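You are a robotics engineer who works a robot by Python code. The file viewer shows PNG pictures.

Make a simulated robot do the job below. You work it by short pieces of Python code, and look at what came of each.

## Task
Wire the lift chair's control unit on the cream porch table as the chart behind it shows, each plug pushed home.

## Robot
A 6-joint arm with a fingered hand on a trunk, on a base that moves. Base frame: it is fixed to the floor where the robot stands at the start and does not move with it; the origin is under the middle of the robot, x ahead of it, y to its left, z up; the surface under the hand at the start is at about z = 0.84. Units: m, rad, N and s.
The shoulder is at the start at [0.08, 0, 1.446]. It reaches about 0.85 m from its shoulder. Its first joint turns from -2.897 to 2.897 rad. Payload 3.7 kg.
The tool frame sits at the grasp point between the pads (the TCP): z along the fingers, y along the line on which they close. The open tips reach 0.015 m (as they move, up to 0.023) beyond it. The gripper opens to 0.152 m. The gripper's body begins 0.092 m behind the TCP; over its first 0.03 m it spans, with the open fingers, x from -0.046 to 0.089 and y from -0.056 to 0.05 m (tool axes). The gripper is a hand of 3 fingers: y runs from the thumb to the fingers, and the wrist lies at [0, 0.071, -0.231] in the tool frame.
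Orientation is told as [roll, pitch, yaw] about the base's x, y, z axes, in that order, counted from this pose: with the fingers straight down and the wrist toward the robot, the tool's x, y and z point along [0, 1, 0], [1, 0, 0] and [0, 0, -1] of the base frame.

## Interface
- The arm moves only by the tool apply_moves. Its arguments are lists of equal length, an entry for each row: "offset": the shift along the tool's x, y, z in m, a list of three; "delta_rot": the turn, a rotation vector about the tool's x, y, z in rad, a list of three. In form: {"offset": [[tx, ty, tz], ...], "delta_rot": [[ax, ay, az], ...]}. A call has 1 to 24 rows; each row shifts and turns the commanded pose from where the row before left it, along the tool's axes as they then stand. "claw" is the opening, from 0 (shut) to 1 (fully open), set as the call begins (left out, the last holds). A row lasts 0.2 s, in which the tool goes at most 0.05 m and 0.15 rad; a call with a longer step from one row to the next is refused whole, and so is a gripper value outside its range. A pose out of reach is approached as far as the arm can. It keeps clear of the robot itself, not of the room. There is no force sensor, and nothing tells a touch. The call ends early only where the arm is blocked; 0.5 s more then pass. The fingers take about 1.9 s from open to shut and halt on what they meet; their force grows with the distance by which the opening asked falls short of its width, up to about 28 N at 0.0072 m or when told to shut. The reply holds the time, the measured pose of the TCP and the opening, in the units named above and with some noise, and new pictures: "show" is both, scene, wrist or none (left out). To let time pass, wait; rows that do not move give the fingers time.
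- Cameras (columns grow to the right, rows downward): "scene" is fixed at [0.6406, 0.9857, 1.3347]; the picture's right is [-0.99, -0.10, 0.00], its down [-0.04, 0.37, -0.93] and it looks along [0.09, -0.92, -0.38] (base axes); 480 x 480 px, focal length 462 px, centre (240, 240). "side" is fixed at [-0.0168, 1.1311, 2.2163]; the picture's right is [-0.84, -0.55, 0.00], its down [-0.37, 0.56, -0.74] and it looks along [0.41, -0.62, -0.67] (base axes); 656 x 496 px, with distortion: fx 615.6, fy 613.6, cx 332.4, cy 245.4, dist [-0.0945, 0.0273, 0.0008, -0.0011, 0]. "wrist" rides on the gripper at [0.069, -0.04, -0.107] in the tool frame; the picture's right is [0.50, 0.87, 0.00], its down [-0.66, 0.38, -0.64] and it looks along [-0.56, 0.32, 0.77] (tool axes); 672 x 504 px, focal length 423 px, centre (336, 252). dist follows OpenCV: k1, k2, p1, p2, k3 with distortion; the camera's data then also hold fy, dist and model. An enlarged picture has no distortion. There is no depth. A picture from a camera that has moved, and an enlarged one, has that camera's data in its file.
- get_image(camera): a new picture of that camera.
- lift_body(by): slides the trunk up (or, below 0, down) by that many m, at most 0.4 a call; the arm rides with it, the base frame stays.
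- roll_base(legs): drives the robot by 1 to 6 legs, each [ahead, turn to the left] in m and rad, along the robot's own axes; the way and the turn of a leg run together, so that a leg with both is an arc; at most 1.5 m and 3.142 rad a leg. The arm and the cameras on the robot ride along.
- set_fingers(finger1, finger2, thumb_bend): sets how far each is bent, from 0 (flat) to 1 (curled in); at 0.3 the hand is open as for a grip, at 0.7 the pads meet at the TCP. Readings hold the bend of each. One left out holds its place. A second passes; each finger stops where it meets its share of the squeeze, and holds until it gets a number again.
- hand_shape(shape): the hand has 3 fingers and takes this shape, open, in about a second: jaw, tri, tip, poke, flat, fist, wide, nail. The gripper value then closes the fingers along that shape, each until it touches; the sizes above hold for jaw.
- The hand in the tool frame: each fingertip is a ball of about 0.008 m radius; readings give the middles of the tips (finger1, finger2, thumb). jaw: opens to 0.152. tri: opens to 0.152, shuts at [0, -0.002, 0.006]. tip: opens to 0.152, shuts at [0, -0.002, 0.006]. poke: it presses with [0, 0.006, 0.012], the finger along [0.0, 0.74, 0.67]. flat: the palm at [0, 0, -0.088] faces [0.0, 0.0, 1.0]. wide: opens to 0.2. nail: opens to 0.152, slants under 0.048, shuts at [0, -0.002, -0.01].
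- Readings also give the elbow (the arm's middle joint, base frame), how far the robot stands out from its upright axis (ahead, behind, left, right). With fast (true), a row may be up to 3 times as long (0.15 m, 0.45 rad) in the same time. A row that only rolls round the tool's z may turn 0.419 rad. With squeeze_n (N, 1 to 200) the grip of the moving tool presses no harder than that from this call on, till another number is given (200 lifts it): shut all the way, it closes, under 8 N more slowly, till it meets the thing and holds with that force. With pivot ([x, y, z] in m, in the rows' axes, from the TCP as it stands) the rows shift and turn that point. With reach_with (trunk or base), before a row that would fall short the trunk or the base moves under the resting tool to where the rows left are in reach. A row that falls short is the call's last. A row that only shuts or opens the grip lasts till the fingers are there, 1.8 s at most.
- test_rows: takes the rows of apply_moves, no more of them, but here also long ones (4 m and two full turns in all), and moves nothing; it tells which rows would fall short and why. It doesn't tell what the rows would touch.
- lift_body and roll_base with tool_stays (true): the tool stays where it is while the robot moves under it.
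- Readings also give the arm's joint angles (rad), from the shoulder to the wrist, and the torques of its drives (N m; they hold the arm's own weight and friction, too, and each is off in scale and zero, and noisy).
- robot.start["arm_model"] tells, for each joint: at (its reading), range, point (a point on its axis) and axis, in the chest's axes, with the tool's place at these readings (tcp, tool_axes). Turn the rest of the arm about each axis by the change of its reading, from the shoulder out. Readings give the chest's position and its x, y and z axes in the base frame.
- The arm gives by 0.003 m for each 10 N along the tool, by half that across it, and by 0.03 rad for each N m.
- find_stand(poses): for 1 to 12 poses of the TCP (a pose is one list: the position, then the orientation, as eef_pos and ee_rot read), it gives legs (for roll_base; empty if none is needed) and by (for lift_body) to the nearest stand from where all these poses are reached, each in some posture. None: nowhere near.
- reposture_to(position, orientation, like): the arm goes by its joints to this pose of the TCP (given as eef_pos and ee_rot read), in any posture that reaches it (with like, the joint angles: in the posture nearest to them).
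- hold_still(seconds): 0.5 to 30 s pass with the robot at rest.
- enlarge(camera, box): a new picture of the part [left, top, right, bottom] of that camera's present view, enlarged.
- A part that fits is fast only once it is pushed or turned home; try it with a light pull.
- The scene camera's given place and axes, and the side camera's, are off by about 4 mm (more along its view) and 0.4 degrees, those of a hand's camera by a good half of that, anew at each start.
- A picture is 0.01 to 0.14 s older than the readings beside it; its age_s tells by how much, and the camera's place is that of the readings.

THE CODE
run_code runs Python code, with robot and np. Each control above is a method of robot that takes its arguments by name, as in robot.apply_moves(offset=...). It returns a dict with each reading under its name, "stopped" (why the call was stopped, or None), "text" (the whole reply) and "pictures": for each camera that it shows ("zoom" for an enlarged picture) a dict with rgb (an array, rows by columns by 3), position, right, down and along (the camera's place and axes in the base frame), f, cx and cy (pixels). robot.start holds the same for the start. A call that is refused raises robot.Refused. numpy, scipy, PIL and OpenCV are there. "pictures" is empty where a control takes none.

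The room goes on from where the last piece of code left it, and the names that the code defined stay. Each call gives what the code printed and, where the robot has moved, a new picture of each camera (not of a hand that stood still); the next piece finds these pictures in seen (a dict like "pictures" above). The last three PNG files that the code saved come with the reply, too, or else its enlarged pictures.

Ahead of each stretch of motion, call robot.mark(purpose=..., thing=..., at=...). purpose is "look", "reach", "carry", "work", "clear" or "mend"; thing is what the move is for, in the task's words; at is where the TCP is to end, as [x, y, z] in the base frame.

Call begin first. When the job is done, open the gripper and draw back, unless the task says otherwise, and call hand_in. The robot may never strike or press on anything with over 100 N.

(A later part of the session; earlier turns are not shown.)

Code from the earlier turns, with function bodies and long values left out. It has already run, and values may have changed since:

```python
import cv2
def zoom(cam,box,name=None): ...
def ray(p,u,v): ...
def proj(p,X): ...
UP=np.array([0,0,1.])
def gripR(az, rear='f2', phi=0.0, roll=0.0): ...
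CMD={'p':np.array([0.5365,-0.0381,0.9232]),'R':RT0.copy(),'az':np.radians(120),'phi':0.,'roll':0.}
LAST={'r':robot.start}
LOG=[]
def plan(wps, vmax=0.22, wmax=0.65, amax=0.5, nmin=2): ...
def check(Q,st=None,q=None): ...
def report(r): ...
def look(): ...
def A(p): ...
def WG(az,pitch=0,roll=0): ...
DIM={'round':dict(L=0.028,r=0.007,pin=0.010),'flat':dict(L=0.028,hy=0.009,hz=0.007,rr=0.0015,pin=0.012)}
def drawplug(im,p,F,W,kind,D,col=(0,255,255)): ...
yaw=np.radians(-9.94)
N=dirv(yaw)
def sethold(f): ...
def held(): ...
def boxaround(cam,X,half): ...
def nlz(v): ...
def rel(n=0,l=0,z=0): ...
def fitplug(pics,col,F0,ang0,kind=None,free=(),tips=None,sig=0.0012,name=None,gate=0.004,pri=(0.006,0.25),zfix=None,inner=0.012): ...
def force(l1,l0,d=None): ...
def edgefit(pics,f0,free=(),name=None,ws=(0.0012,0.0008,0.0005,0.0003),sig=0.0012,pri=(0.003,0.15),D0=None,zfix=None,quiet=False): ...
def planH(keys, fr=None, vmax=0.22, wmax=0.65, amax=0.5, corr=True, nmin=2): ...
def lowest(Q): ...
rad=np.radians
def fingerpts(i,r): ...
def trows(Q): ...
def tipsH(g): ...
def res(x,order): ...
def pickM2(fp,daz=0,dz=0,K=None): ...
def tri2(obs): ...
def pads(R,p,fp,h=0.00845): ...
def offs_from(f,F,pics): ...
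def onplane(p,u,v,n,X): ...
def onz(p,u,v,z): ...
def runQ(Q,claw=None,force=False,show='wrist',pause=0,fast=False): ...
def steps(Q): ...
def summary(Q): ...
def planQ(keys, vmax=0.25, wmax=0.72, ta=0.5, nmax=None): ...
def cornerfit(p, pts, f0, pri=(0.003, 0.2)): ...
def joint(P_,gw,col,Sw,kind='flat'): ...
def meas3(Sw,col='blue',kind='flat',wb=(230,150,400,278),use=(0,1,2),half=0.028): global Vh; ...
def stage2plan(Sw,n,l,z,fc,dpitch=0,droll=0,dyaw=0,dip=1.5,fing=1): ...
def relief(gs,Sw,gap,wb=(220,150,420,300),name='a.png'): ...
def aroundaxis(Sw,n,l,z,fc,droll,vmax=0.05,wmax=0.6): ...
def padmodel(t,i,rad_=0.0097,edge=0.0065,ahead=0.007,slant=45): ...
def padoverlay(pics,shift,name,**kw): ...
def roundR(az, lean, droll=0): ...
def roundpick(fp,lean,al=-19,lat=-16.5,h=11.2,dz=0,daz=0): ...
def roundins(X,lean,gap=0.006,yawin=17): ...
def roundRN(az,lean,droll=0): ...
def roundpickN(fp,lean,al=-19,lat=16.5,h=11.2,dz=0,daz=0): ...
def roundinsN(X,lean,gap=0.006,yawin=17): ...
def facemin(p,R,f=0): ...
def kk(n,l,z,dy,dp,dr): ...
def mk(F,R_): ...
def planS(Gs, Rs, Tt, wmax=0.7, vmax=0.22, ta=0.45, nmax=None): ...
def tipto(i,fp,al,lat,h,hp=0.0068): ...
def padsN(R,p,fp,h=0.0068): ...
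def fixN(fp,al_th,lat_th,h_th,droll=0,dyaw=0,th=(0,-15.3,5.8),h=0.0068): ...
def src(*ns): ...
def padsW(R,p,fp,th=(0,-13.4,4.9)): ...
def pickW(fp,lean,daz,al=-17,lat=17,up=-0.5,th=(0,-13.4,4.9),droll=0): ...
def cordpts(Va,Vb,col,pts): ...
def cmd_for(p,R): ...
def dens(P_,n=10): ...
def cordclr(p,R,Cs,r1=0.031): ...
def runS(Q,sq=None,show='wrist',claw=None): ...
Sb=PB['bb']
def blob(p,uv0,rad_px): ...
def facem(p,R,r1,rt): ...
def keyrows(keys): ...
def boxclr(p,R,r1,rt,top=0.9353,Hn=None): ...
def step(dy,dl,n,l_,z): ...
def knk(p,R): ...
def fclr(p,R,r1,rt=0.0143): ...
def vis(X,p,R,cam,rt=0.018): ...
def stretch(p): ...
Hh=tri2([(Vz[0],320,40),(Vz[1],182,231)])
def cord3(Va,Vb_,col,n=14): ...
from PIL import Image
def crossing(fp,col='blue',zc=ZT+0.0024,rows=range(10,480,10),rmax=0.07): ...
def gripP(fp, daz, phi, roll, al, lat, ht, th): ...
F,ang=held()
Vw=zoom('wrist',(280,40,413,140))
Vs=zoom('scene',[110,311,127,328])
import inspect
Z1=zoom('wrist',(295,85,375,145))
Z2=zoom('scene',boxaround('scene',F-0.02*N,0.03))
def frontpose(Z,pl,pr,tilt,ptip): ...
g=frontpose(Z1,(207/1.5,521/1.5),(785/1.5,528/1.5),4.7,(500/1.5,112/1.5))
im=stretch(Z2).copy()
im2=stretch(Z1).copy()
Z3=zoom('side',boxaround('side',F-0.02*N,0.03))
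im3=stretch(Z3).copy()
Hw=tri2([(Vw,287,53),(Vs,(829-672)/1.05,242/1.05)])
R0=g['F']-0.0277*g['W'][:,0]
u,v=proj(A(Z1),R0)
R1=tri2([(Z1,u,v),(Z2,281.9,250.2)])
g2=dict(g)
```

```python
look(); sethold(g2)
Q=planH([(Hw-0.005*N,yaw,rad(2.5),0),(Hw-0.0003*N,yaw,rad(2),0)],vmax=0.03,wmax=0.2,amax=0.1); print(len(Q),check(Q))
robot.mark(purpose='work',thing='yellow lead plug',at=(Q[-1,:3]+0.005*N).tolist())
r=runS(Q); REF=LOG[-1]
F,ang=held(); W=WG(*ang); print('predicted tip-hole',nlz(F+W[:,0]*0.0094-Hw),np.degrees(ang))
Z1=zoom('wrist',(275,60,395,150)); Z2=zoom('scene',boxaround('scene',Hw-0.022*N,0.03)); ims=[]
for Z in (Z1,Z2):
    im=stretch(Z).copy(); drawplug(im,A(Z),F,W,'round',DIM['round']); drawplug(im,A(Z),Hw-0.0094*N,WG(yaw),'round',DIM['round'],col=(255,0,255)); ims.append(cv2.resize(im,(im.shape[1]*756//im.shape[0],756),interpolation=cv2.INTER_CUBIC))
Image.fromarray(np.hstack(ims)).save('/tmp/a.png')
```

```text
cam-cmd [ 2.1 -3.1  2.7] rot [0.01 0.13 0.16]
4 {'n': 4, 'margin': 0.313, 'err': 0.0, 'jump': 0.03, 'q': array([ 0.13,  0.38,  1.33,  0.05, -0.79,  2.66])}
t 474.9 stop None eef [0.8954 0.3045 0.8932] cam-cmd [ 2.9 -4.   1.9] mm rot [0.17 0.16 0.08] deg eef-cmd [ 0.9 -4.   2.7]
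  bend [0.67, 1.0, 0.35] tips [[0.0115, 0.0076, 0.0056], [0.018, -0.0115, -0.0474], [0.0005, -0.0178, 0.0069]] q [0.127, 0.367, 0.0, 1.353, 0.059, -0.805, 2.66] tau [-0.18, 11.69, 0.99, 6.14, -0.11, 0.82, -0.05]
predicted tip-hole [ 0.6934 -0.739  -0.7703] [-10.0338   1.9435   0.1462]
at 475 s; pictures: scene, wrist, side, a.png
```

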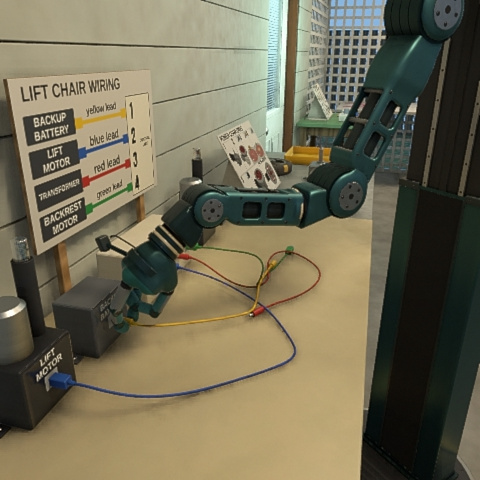

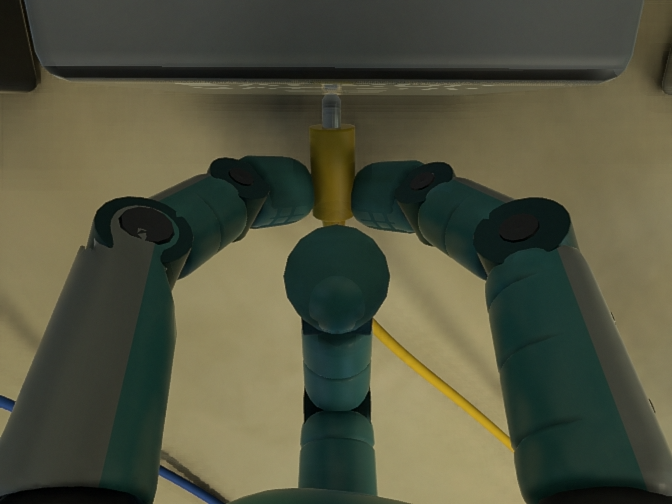

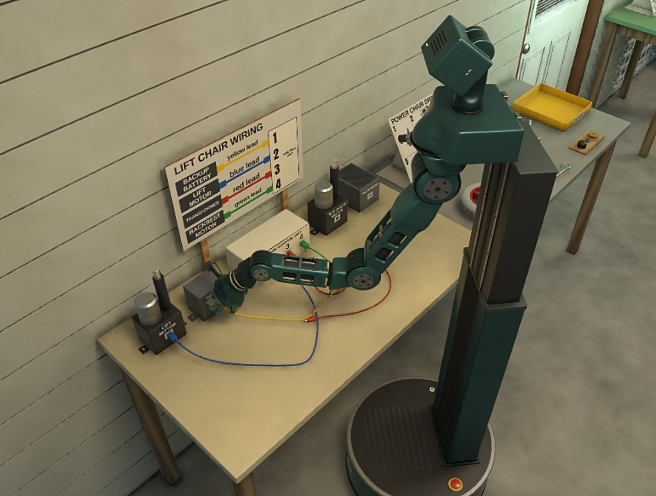

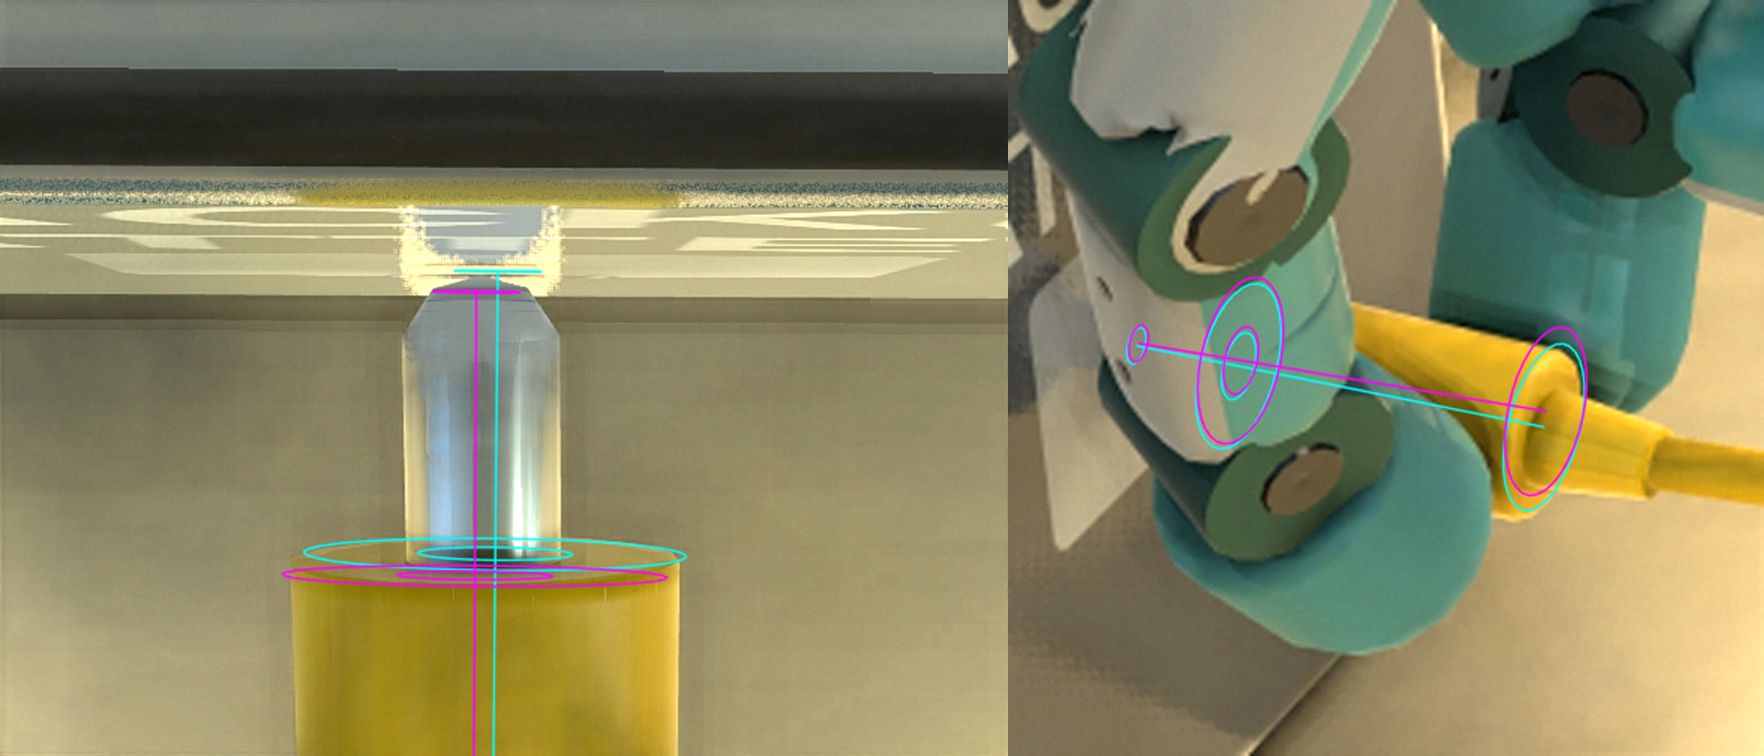

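```python
r=runS(plan([rel(1.5,-0.7,-0.2),rel(7.5,-0.7,-0.2)],vmax=0.011,amax=0.05)); force(LOG[-1],REF)
def sockview(Hw,dep,name='/tmp/a.png'):
    Z1=zoom('wrist',(255,60,415,180)); Z2=zoom('scene',boxaround('scene',Hw-0.02*N,0.03)); ims=[]
    for Z in (Z1,Z2):
        im=stretch(Z).copy(); drawplug(im,A(Z),Hw+(dep-9.4)/1000*N,WG(yaw),'round',DIM['round'],col=(255,0,255)); ims.append(cv2.resize(im,(im.shape[1]*756//im.shape[0],756),interpolation=cv2.INTER_CUBIC))
    Image.fromarray(np.hstack(ims)).save(name); return Z1,Z2
Z1,Z2=sockview(Hw,4.5)
```

```text
t 479.3 stop None eef [0.9009 0.3019 0.8934] cam-cmd [ 0.  -4.5  3.3] mm rot [0.12 0.18 0.11] deg eef-cmd [-0.9 -4.7  3.1]
  bend [0.67, 1.0, 0.35] tips [[0.0115, 0.0076, 0.0056], [0.018, -0.0115, -0.0474], [-0.0005, -0.0164, 0.007]] q [0.141, 0.379, 0.0, 1.337, 0.075, -0.799, 2.641] tau [0.08, 12.64, 1.59, 5.84, -0.09, 0.87, -0.05]
dtau [ 0.26  0.95 -0.3   0.02  0.05  0.  ] per N along n [ 0.337  0.386  0.154 -0.142  0.159 -0.077] F(n,l,z) [ 0.6  0.4 -0.5] n only 0.2
at 480 s; pictures: scene, wrist, side, a.png
```

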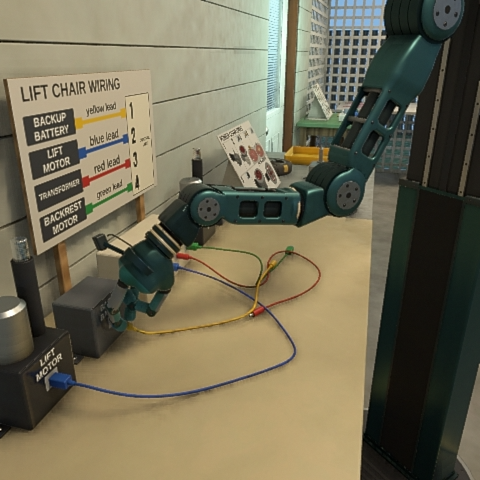

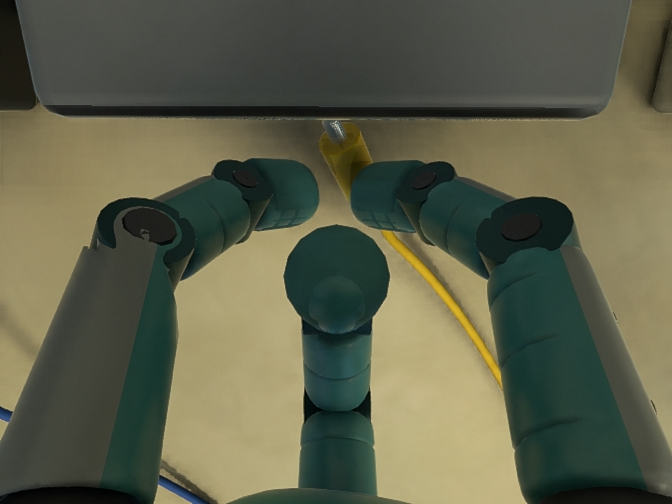

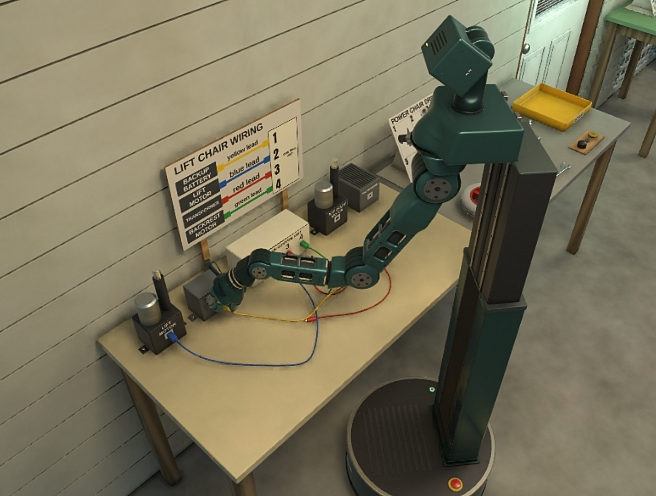

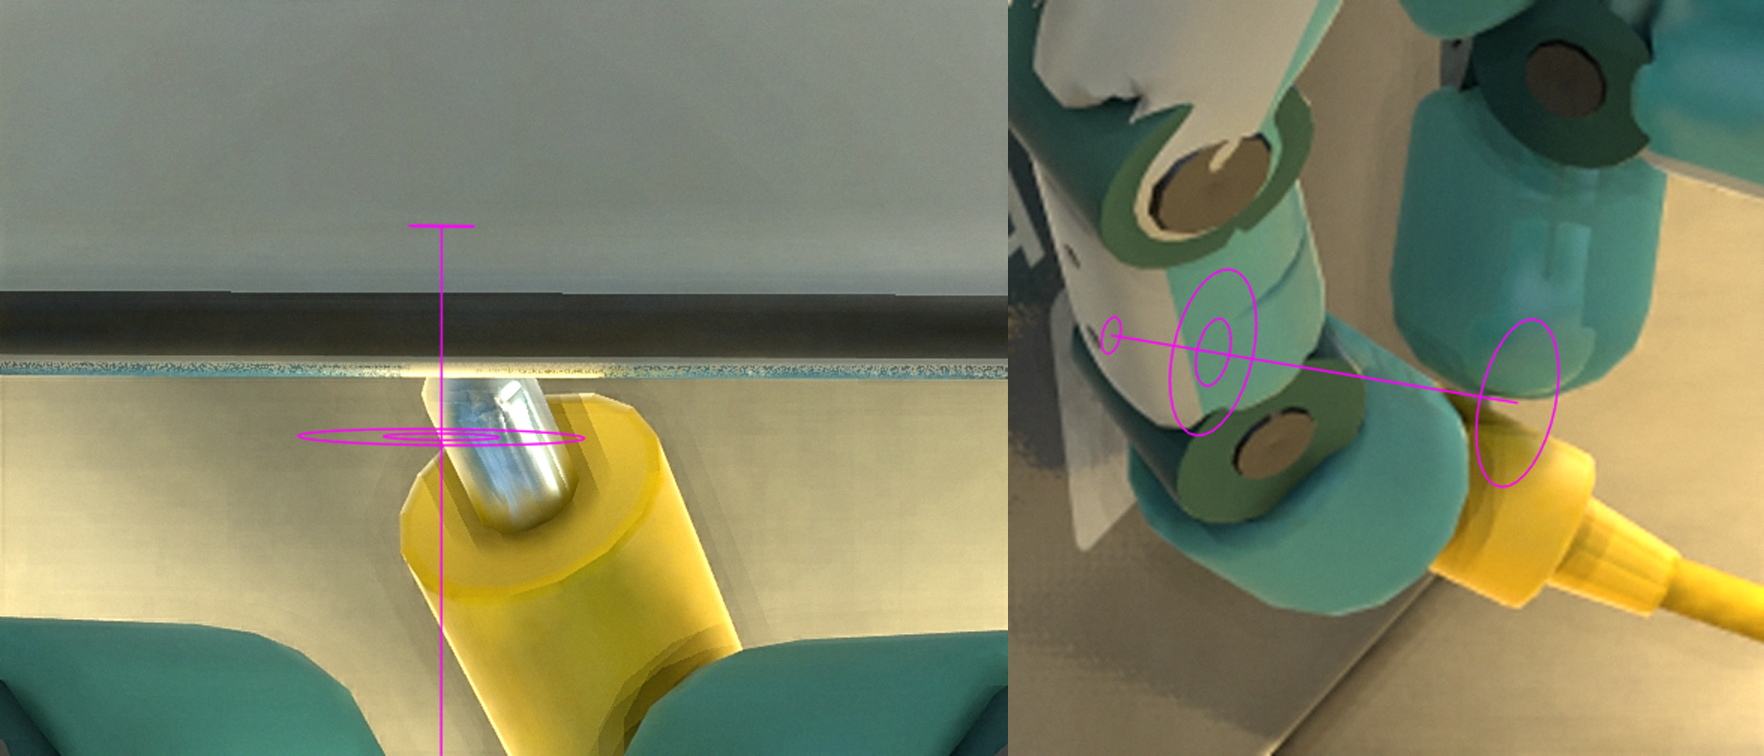

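```python
print(LOG[-1]['text'][:300]); look()
Z1=zoom('wrist',(280,100,440,260)); Z2=zoom('scene',boxaround('scene',Hw-0.03*N-0.012*UP,0.045)); Z3=zoom('side',boxaround('side',Hw-0.03*N-0.012*UP,0.045))
Image.fromarray(np.hstack([cv2.resize(stretch(Z),(Z['rgb'].shape[1]*600//Z['rgb'].shape[0],600),interpolation=cv2.INTER_CUBIC) for Z in (Z1,Z2,Z3)])).save('/tmp/a.png'); print([Z['rgb'].shape for Z in (Z1,Z2,Z3)])
Z4=zoom('scene',(100,270,290,400),'/tmp/c.png')
```

```text
t: 479.3
eef_pos: [0.9009, 0.3019, 0.8934]
ee_rot: [0.325, 0.169, -2.229]
opening: 0.011
shape: fingers
bend: [0.67, 1.0, 0.35]
fingertips: [[0.0115, 0.0076, 0.0056], [0.018, -0.0115, -0.0474], [-0.0005, -0.0164, 0.007]]
joint angles: [0.141, 0.379, 0.0, 1.337, 0.075, -0.799, 2.641]
joint torques: [
cam-cmd [ 0.3 -4.6  3.4] rot [0.13 0.16 0.09]
[(504, 672, 3), (480, 480, 3), (502, 656, 3)]
at 480 s; pictures: c.png
```

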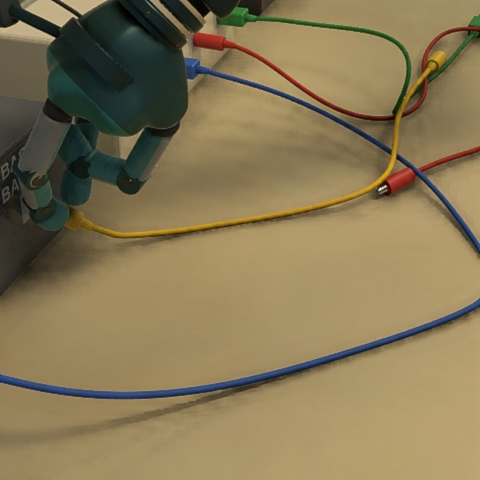

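View /tmp/a.png

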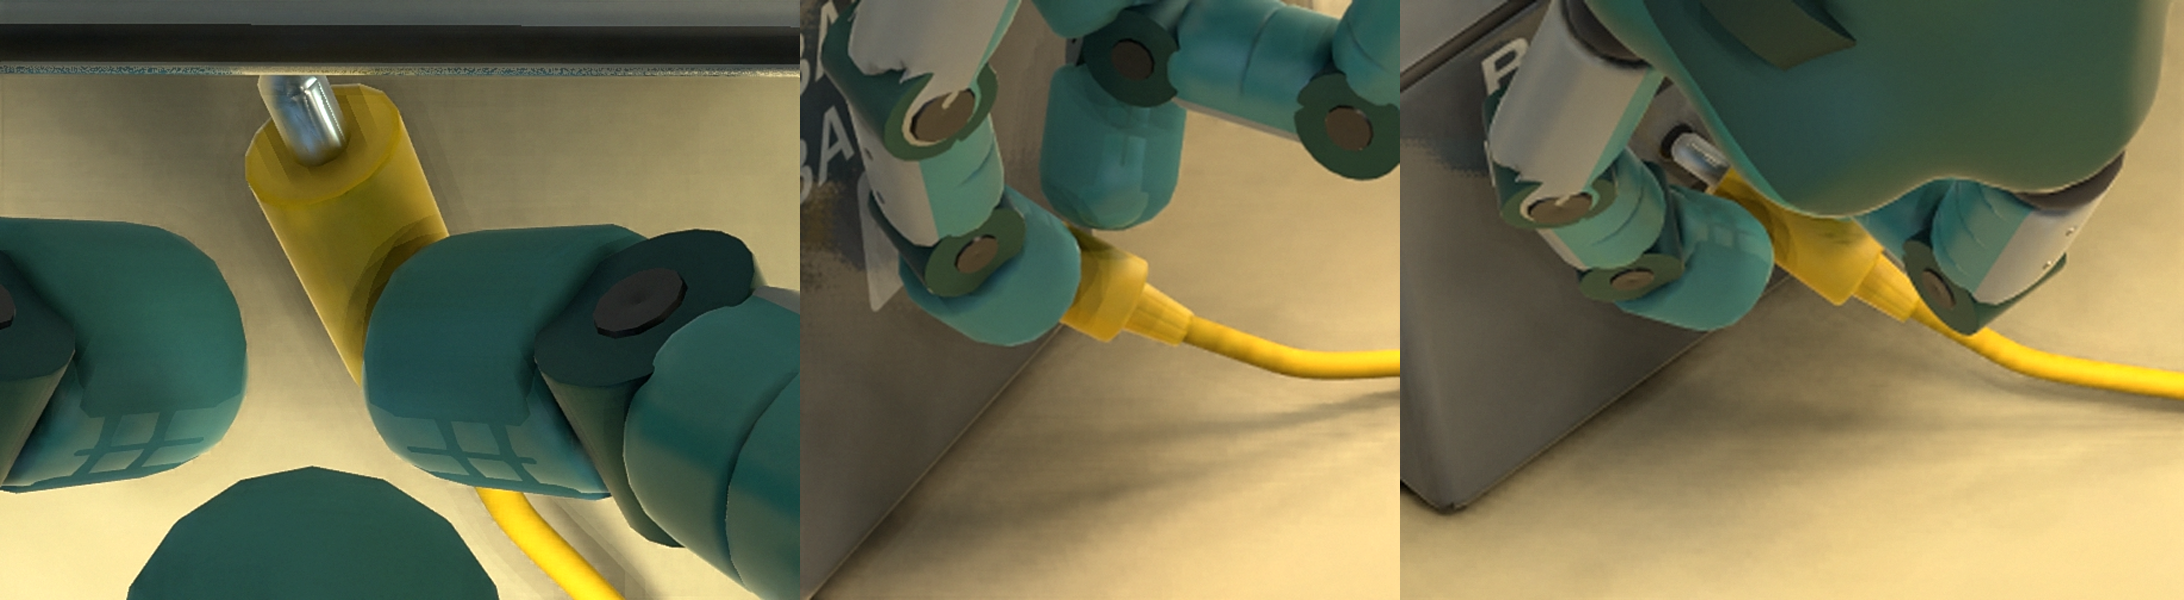

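```python
s1,s2,s3=600/504,600/480,600/502
Rr=tri2([(Z2,325/s2,298/s2),(Z3,461/s3,271/s3)]); Re=tri2([(Z2,388/s2,330/s2),(Z3,515/s3,305/s3)]); print(nlz(Rr-Sb),nlz(Re-Sb))
Fq=tri2([(Z1,324/s1,147/s1),(Z3,322/s3,181/s3)]); print(nlz(Fq-Hw))
ax=(Sb-Rr); print(np.linalg.norm(ax)); ax/=np.linalg.norm(ax); ang0=np.array([np.arctan2(ax[1],ax[0]),np.arcsin(ax[2]),0]); print(np.degrees(ang0))
fh=fitplug([Z1,Z2,Z3],'yellow',Hw-0.0085*ax,ang0,name='/tmp/b.png'); tipsH(fh); print('tip-hole',nlz(fh['tip']-Hw))
```

```text
[-27.8932 -12.2782 -20.1653] [-35.3352 -16.8198 -27.1287]
[-7.7454 -3.9961 -5.3386]
0.03654341425862552
[13.8185 33.4917  0.    ]
fit F [0.9277 0.2968 0.8825] az,pitch,roll [16.4 35.3  0. ] offs [[0.0, -0.0], [0.2, 0.1], [0.0, 1.0]] {} n [187, 143, 161] ok True
f1 [-12.8  -2.3  19.3] over table 52.2
th [-2.4 20.9 10.6] over table 51.0
tip-hole [-0.6749 -0.9176 -1.612 ]
at 480 s; pictures: b.png
```

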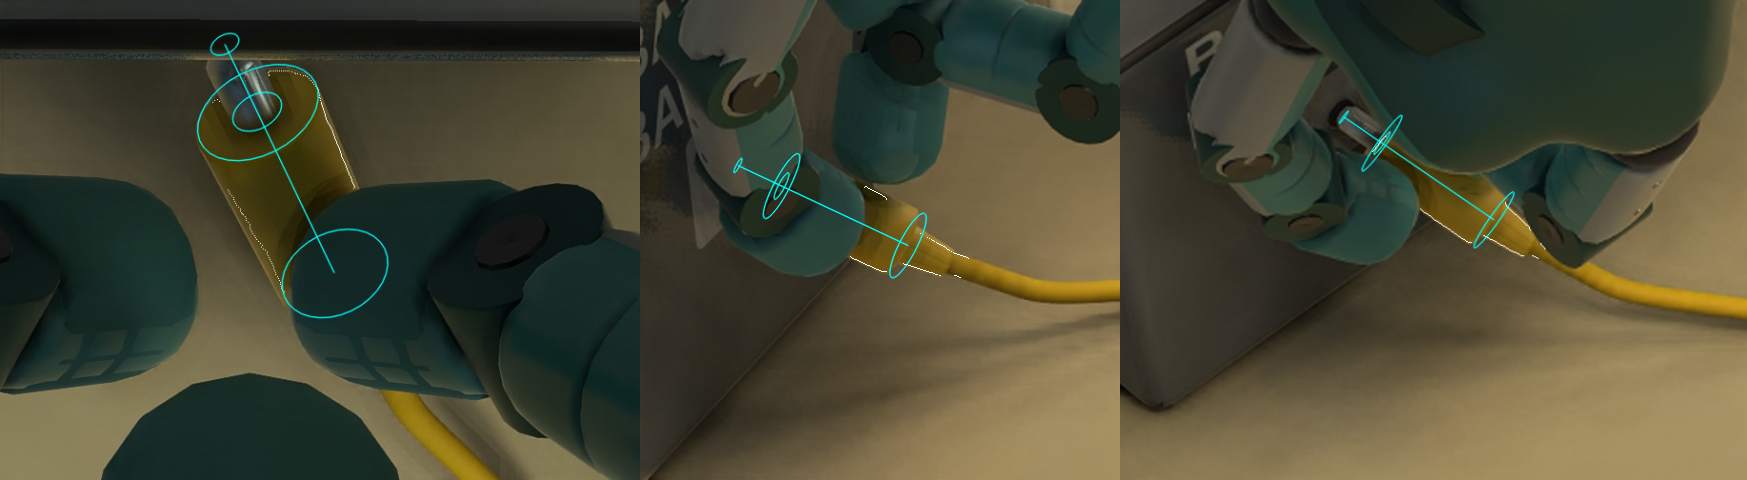

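```python
for l_ in LOG:
    if l_['t']<135:
        t=l_['fingertips']; print('%.1f'%l_['t'],l_['bend'],'r1 %.1f z %.1f'%((np.array(t[0][:2])@[0.866,0.5])*1000,t[0][2]*1000),'r2 %.1f z %.1f'%((np.array(t[1][:2])@[-0.866,0.5])*1000,t[1][2]*1000),'th %.1f z %.1f'%(t[2][1]*1000,t[2][2]*1000),l_['eef_pos'],l_['ee_rot'])
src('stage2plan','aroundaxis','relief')
```

```text
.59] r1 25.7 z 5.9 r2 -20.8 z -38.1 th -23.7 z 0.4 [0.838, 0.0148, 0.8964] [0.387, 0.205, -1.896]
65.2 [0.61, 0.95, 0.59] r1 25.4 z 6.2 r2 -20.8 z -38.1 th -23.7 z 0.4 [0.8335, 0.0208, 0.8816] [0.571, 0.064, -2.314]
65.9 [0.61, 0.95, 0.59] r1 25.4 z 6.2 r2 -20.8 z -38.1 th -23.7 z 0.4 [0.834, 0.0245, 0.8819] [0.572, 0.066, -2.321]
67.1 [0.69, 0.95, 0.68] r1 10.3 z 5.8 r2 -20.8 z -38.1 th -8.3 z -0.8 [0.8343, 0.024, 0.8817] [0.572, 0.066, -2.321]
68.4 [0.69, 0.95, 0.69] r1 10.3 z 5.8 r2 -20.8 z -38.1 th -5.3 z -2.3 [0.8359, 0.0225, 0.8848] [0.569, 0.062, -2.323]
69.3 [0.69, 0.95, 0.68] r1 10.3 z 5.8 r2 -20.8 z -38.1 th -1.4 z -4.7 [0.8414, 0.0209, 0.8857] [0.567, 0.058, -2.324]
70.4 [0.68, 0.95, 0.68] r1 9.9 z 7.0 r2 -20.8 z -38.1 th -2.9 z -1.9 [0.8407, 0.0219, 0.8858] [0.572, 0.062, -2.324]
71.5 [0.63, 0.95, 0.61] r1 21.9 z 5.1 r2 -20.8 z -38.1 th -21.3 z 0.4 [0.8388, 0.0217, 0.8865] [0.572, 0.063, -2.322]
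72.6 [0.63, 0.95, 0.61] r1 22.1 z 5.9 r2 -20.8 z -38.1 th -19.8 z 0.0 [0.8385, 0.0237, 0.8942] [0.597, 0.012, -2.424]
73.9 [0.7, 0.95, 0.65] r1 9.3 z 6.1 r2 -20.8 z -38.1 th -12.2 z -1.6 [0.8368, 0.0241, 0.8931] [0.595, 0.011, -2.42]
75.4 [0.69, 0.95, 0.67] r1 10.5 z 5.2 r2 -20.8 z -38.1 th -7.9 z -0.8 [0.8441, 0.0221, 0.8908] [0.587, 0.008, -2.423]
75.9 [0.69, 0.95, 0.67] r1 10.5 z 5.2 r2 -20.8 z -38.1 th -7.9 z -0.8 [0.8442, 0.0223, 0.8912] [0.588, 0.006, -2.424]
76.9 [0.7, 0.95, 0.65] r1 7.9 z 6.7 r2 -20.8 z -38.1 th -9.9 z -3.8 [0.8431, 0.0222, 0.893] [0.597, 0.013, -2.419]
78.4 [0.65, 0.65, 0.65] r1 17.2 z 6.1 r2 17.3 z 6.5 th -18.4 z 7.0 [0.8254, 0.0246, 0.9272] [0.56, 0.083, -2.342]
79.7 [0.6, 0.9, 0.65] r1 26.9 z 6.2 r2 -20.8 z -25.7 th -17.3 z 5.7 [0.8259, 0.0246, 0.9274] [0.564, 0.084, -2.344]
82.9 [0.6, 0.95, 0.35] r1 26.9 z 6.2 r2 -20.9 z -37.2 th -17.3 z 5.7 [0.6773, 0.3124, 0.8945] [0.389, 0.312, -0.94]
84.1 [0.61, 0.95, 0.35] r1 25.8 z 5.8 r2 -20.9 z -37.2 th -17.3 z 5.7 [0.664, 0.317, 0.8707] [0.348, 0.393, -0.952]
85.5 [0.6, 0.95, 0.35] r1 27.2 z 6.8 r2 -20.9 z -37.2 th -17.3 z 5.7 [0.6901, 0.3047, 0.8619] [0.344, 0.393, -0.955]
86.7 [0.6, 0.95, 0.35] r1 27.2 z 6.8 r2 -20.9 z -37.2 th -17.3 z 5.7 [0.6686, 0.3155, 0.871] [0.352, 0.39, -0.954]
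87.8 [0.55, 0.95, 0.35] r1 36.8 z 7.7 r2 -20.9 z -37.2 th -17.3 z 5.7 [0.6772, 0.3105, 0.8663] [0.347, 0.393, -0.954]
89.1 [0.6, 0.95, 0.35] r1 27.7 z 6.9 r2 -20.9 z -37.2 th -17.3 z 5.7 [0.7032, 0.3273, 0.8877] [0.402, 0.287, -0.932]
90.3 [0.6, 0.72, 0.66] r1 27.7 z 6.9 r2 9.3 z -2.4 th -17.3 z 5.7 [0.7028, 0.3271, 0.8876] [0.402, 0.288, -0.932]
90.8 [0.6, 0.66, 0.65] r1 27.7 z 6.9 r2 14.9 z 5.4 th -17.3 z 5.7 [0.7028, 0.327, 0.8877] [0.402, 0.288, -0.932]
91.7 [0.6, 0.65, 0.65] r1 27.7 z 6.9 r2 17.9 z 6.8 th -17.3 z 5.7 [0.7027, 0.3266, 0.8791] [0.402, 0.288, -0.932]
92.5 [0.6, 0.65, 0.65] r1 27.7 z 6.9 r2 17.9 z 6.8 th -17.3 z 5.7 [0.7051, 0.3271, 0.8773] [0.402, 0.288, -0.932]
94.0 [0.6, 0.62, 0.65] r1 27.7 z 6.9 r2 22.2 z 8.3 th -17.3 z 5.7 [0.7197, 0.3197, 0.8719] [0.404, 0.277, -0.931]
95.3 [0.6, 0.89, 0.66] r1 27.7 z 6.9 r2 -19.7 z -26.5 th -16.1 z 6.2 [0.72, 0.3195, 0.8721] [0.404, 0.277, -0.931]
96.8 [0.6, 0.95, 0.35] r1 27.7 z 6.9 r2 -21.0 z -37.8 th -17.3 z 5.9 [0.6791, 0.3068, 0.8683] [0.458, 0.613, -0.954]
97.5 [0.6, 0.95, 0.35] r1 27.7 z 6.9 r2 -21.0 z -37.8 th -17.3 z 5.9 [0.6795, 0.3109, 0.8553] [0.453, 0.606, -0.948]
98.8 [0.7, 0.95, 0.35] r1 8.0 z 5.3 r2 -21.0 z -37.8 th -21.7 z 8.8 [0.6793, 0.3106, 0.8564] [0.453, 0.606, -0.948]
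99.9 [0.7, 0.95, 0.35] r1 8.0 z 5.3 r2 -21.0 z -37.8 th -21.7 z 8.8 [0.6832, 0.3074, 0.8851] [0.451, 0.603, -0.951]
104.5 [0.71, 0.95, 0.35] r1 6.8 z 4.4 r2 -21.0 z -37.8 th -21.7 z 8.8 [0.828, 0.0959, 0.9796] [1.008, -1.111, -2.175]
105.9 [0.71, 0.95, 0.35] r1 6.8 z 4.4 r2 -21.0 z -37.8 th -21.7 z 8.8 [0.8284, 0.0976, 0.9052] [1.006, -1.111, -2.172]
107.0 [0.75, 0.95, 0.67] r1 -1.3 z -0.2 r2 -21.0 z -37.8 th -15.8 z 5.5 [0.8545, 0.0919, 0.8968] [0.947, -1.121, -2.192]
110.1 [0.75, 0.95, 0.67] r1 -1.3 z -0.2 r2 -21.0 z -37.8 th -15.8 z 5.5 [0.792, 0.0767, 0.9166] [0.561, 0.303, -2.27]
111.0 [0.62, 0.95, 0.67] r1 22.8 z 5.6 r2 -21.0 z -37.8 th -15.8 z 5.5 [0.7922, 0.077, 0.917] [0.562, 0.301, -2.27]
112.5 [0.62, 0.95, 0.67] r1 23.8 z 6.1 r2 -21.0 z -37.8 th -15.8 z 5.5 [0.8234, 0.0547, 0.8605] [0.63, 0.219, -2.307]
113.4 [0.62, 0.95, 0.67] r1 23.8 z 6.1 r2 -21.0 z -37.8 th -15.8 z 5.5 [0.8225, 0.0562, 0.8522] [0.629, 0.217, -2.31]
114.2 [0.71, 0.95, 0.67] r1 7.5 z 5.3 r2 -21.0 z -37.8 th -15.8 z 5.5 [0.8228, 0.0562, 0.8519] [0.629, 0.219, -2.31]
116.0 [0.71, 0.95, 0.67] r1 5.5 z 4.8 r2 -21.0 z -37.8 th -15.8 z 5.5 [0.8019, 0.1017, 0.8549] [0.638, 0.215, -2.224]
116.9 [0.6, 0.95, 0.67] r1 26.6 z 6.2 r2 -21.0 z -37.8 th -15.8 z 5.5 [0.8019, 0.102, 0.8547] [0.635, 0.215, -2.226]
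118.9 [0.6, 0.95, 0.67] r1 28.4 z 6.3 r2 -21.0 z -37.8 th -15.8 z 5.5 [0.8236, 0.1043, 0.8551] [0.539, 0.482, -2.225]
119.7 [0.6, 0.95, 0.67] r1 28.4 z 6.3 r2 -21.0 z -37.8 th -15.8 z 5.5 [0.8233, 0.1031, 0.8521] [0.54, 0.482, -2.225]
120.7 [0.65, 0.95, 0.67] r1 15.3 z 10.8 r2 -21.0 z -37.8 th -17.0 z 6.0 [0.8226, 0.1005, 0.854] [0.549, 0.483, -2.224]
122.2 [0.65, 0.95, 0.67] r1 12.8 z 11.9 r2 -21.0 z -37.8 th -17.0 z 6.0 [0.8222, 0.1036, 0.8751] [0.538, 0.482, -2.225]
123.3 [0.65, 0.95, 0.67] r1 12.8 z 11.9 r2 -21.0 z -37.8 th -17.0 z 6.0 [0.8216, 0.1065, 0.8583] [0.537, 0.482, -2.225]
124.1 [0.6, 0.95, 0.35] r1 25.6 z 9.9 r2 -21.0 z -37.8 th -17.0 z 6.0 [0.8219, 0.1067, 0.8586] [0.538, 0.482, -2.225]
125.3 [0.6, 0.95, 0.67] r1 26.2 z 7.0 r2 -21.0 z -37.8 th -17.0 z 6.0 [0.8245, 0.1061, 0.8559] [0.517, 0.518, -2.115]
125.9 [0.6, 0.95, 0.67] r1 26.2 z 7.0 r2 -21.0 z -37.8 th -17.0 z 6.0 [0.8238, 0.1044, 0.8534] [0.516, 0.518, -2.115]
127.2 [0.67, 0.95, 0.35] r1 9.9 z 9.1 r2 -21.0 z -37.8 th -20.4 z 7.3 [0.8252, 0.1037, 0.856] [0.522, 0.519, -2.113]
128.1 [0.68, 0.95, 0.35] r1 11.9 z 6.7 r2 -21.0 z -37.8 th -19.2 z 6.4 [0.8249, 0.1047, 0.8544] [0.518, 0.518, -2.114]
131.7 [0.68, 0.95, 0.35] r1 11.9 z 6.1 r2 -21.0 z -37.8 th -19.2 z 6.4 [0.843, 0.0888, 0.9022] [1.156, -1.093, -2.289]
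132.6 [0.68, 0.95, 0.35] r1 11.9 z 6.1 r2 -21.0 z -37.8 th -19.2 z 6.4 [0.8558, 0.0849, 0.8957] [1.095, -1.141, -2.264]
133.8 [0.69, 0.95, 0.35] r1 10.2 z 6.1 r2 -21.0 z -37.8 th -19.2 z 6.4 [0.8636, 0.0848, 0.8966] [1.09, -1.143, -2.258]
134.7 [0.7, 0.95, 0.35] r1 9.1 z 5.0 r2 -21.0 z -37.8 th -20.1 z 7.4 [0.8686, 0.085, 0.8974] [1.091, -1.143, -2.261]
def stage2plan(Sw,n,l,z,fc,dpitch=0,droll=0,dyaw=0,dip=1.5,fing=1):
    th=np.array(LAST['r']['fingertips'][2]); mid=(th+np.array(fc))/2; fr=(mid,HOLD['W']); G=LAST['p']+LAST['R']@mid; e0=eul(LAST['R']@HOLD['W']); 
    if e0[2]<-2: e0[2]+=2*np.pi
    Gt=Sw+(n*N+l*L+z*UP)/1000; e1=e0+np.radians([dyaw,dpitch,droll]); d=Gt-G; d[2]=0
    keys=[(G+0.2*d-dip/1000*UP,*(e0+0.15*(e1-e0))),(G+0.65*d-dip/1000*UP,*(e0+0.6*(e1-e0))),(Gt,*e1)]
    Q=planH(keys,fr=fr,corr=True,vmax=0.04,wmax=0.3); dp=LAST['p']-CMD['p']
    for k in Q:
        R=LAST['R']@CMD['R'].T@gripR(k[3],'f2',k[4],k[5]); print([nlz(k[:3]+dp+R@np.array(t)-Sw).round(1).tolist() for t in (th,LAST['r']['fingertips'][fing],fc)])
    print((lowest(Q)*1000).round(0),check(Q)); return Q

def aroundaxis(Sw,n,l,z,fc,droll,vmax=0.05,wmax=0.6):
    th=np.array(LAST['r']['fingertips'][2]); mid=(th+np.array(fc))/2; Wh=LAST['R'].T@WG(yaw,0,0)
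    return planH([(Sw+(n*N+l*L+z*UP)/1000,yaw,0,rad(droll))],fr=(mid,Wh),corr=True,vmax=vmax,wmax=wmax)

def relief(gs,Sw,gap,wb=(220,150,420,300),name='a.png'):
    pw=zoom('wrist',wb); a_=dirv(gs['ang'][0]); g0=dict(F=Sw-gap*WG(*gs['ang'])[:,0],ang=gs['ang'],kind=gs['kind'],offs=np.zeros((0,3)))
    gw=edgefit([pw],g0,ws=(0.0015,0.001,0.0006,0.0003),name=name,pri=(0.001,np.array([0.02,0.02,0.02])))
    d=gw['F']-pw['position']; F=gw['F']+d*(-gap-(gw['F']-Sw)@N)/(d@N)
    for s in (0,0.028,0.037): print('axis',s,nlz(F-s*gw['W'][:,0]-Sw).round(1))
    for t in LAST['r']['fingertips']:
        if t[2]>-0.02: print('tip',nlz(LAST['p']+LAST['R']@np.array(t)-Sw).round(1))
at 480 s; pictures: none, as the robot has not moved
```

```python
def gripW(fp,daz,phi,roll,al,lat,up,th):
    Wp=WG(fp['ang'][0],fp['ang'][1],0); R=Wp@gripR(rad(daz),'f2',rad(phi),rad(roll)); return fp['F']+Wp@np.array([al,lat,up])/1000-R@np.array(th)/1000,R
def plugdist(fp,P):
    X=(P-fp['F'])@WG(fp['ang'][0],fp['ang'][1],0); s=X[:,0]; rr=np.hypot(X[:,1],X[:,2]); out=[]
    for s0,s1,r_ in ((-0.0277,0,0.0068),(0,0.0094,0.0028),(-0.0387,-0.0277,0.0034),(-0.055,-0.0387,0.0022)):
        out.append(np.hypot(np.maximum(0,np.maximum(s0-s,s-s1)),np.maximum(0,rr-r_)))
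    return np.min(out,0)
def pathclr(Q,fp,r1,rt,d=None):
    d=LAST['p']-CMD['p'] if d is None else d
    for k in Q:
        R=gripR(k[3],'f2',k[4],k[5]); p=k[:3]+d
        print('plug f1 %.1f th %.1f'%tuple(plugdist(fp,p+fingerpts(i,r_-0.002)@R.T).min()*1000-8.5 for i,r_ in ((0,r1),(2,rt))),'face',fclr(p,R,r1,rt),'low %.0f'%(lowest(np.array([k]))[0]*1000))
th=np.array([0,-16.4,6.8]); look()
pg,Rg=gripW(fh,14,15,0,-36.3,12.8,3.0,th)
for nm,t in (('th',th),('th shut',[0,-18,7]),('f23',[19.9,11.5,6.2]),('f15',[13,7.5,6.2]),('f7',[6.1,3.5,5.3])): print('   ',nm,(fh['W'].T@(pg+Rg@np.array(t)/1000-fh['F'])*1000).round(1))
wg=cmd_for(pg,Rg); print(np.degrees(wg[1:]))
up_=fh['W'][:,2]
k1=(wg[0]+0.024*up_,)+wg[1:]; k2=(wg[0]+0.012*up_,)+wg[1:]
Q=plan([k1,k2,wg],vmax=0.05,wmax=0.5,amax=0.12); print(check(Q),len(Q),trows(Q)['text'][:30]); pathclr(Q,fh,0.023,0.0164)
```

```text
cam-cmd [ 0.3 -4.6  3.4] rot [0.13 0.16 0.09]
    th [-36.3  12.8   3. ]
    th shut [-35.8  14.3   3. ]
    f23 [-25.1 -19.6   4.4]
    f15 [-30.5 -13.8   3.4]
    f7 [-36.1  -8.1   3.2]
[387.8006  49.7113  -8.0844]
{'n': 13, 'margin': 0.387, 'err': 0.0, 'jump': 0.25, 'q': array([ 0.36,  0.16,  1.25,  1.25, -0.74,  0.82])} 13 every row is in reach
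fingerti
plug f1 8.3 th 8.6 face [8.7, 13.5] low 86
plug f1 10.2 th 9.3 face [9.8, 16.8] low 86
plug f1 12.7 th 10.5 face [11.3, 20.9] low 85
plug f1 14.8 th 11.9 face [12.8, 24.9] low 83
plug f1 16.8 th 13.2 face [14.3, 28.8] low 82
plug f1 18.4 th 14.6 face [15.7, 32.6] low 80
plug f1 19.7 th 15.7 face [17.2, 36.3] low 78
plug f1 20.7 th 16.7 face [18.5, 39.8] low 75
plug f1 20.9 th 17.4 face [19.7, 43.2] low 70
plug f1 15.6 th 13.1 face [18.0, 42.4] low 60
plug f1 8.9 th 6.0 face [12.6, 37.0] low 52
plug f1 5.5 th 2.2 face [8.9, 33.4] low 47
plug f1 4.9 th 1.4 face [7.7, 32.1] low 45
at 480 s; pictures: scene, wrist, side
```

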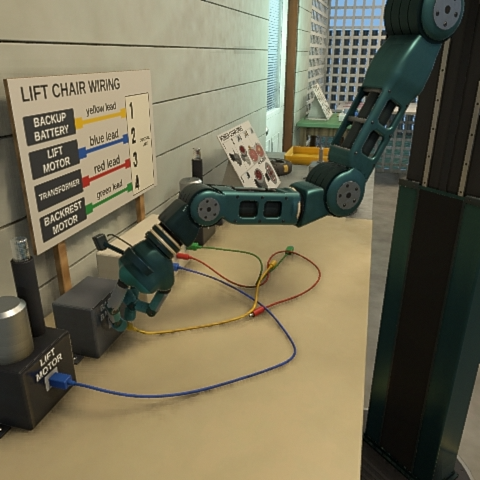

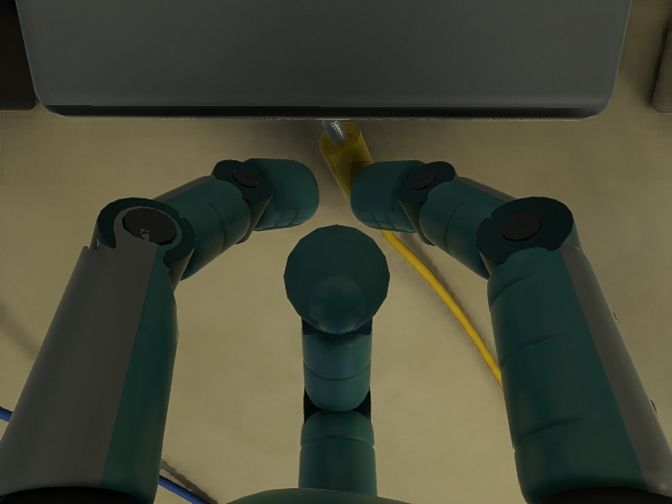

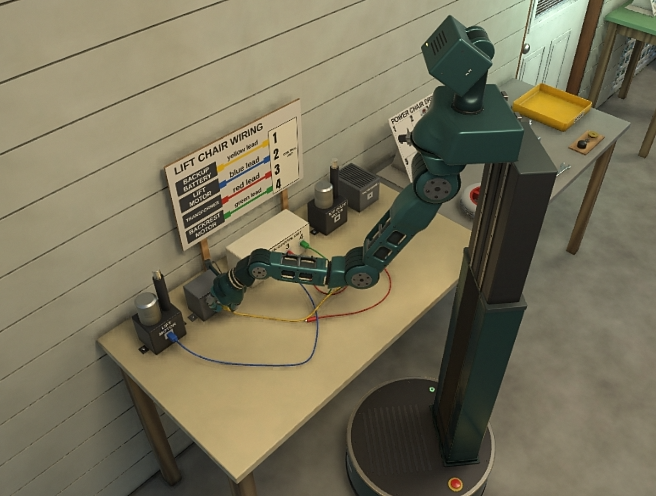

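```python
pg,Rg=gripW(fh,10,15,0,-36.3,12.9,3.0,th); wg=cmd_for(pg,Rg)
k1=(wg[0]+0.022*up_,)+wg[1:]; k2=(wg[0]+0.011*up_,)+wg[1:]
Q=plan([k1,k2],vmax=0.05,wmax=0.55,amax=0.12); print(check(Q))
robot.mark(purpose='mend',thing='yellow lead plug',at=wg[0].tolist())
r=robot.set_fingers(finger1=0.625); report(r)
r=runS(Q,sq=14); th=np.array(r['fingertips'][2])*1000
X=fh['F']-0.015*fh['W'][:,0]
V=[zoom('wrist',(200,40,470,243)),zoom('scene',boxaround('scene',X,0.04)),zoom('side',boxaround('side',X,0.04))]
fh2=fitplug(V,'yellow',fh['F'],fh['ang'],name='/tmp/b.png'); tipsH(fh2); print('tip-hole',nlz(fh2['tip']-Hw))
```

```text
{'n': 11, 'margin': 0.386, 'err': 0.0, 'jump': 0.29, 'q': array([ 0.34,  0.12,  1.32,  1.24, -0.69,  0.9 ])}
t 480.7 stop None eef [0.9011 0.3019 0.8935] eef-cmd [-0.7 -4.7  3.2]
  bend [0.63, 1.0, 0.35] tips [[0.0188, 0.0116, 0.006], [0.018, -0.0115, -0.0474], [-0.0007, -0.0162, 0.0059]] q [0.141, 0.379, 0.0, 1.337, 0.075, -0.799, 2.641] tau [-0.35, 11.7, 1.29, 6.72, -0.2, 0.74, -0.01]
t 483.3 stop None eef [0.8816 0.281  0.8708] cam-cmd [ 0.1 -5.1  4. ] mm rot [-0.1   0.43  0.07] deg eef-cmd [-2.4 -4.7  1.7]
  bend [0.62, 1.0, 0.35] tips [[0.0201, 0.0107, 0.0061], [0.018, -0.0115, -0.0474], [-0.0007, -0.0162, 0.0059]] q [0.344, 0.105, 0.0, 1.356, 1.22, -0.7, 0.935] tau [0.36, 7.53, 0.96, 6.16, 0.35, 0.14, -0.01]
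fit F [0.9284 0.2945 0.8845] az,pitch,roll [21.8 30.1 -0. ] offs [[-0.0, 0.0], [-0.1, -1.2], [0.1, -0.4]] {} n [154, 194, 142] ok True
f1 [-30.6 -14.5  12.8] over table 41.5
th [-38.1  18.5   9.3] over table 34.8
tip-hole [ 0.476  -2.2055 -0.3708]
at 483 s; pictures: scene, wrist, side, b.png
```

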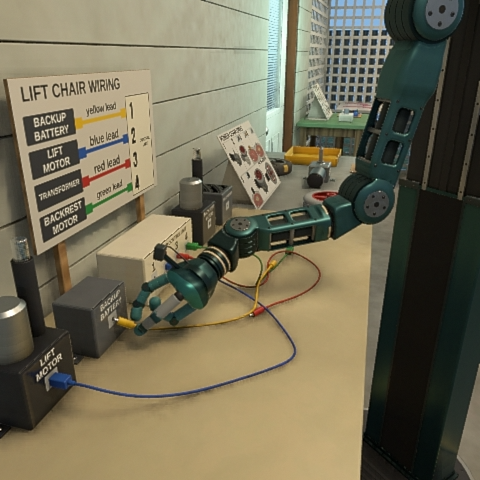

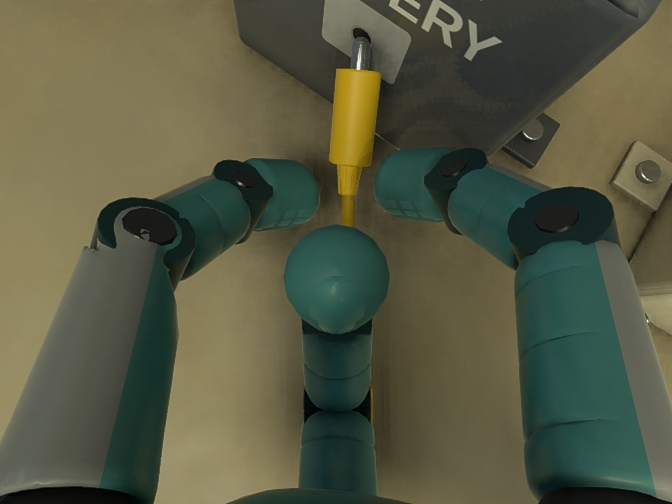

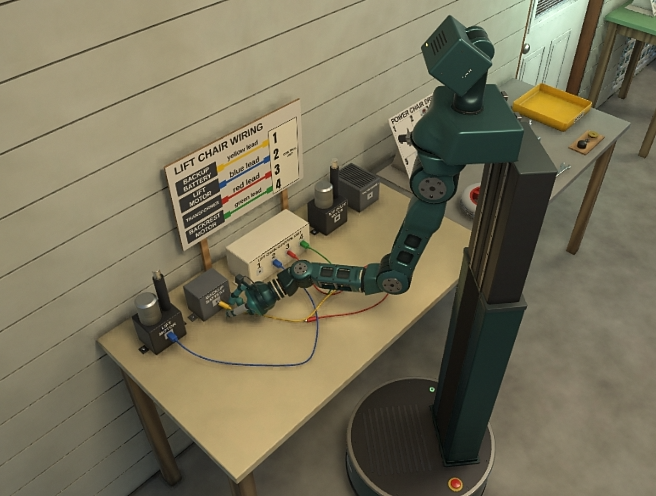

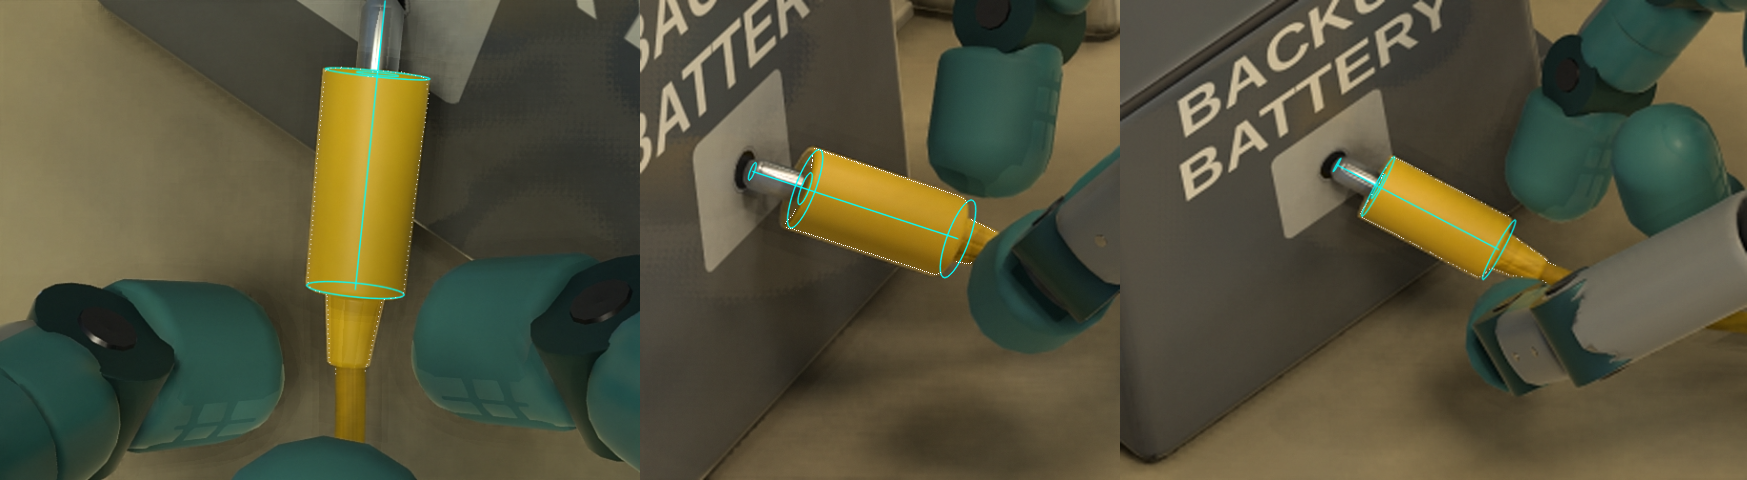

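```python
pg,Rg=gripW(fh2,8,19,0,-36.6,13.6,2.8,th); wg=cmd_for(pg,Rg); print(np.degrees(wg[1:]))
for nm,t in (('th',th),('th shut',[0,-18,7]),('f23',[19.9,11.5,6.2]),('f15',[13,7.5,6.2]),('f7',[6.1,3.5,5.3])): print('   ',nm,(fh2['W'].T@(pg+Rg@np.array(t)/1000-fh2['F'])*1000).round(1))
Q=plan([(wg[0]+0.004*fh2['W'][:,2],)+wg[1:],wg],vmax=0.025,wmax=0.2,amax=0.06); pathclr(Q,fh2,0.0228,0.0162)
r=runS(Q)
V=[zoom('wrist',(200,10,490,228)),zoom('scene',boxaround('scene',X,0.04)),zoom('side',boxaround('side',X,0.04))]
fh3=fitplug(V,'yellow',fh2['F'],fh2['ang'],name='/tmp/b.png'); tipsH(fh3); print('tip-hole',nlz(fh3['tip']-Hw))
```

```text
[388.5768  49.2487  -4.0857]
    th [-36.6  13.6   2.8]
    th shut [-35.   15.    2.3]
    f23 [-28.  -19.8   3.8]
    f15 [-32.7 -13.5   2.5]
    f7 [-37.7  -7.2   2.1]
plug f1 5.1 th 7.8 face [14.6, 37.4] low 53
plug f1 5.5 th 6.2 face [12.1, 36.1] low 53
plug f1 6.0 th 3.6 face [7.8, 33.7] low 53
plug f1 5.3 th 1.8 face [5.8, 31.8] low 50
plug f1 4.8 th 1.7 face [5.5, 31.5] low 49
t 484.6 stop None eef [0.8906 0.2791 0.8669] cam-cmd [ 0.7 -3.7  2.1] mm rot [ 0.02  0.23 -0.03] deg eef-cmd [-0.7 -3.7  3.1]
  bend [0.62, 1.0, 0.35] tips [[0.0201, 0.0107, 0.0061], [0.018, -0.0115, -0.0474], [-0.0007, -0.0162, 0.0059]] q [0.408, 0.155, 0.0, 1.276, 1.292, -0.827, 0.855] tau [-0.98, 9.54, 1.19, 5.57, 0.53, 0.19, -0.05]
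fit F [0.9274 0.2951 0.8839] az,pitch,roll [21.8 30.3 -0. ] offs [[0.0, 0.0], [-0.6, -0.6], [0.5, 0.8]] {} n [148, 155, 190] ok True
f1 [-26.6 -18.9   2.3] over table 33.7
th [-35.6  13.8   1. ] over table 28.1
tip-hole [-0.6284 -1.7982 -0.9512]
at 485 s; pictures: scene, wrist, side, b.png
```

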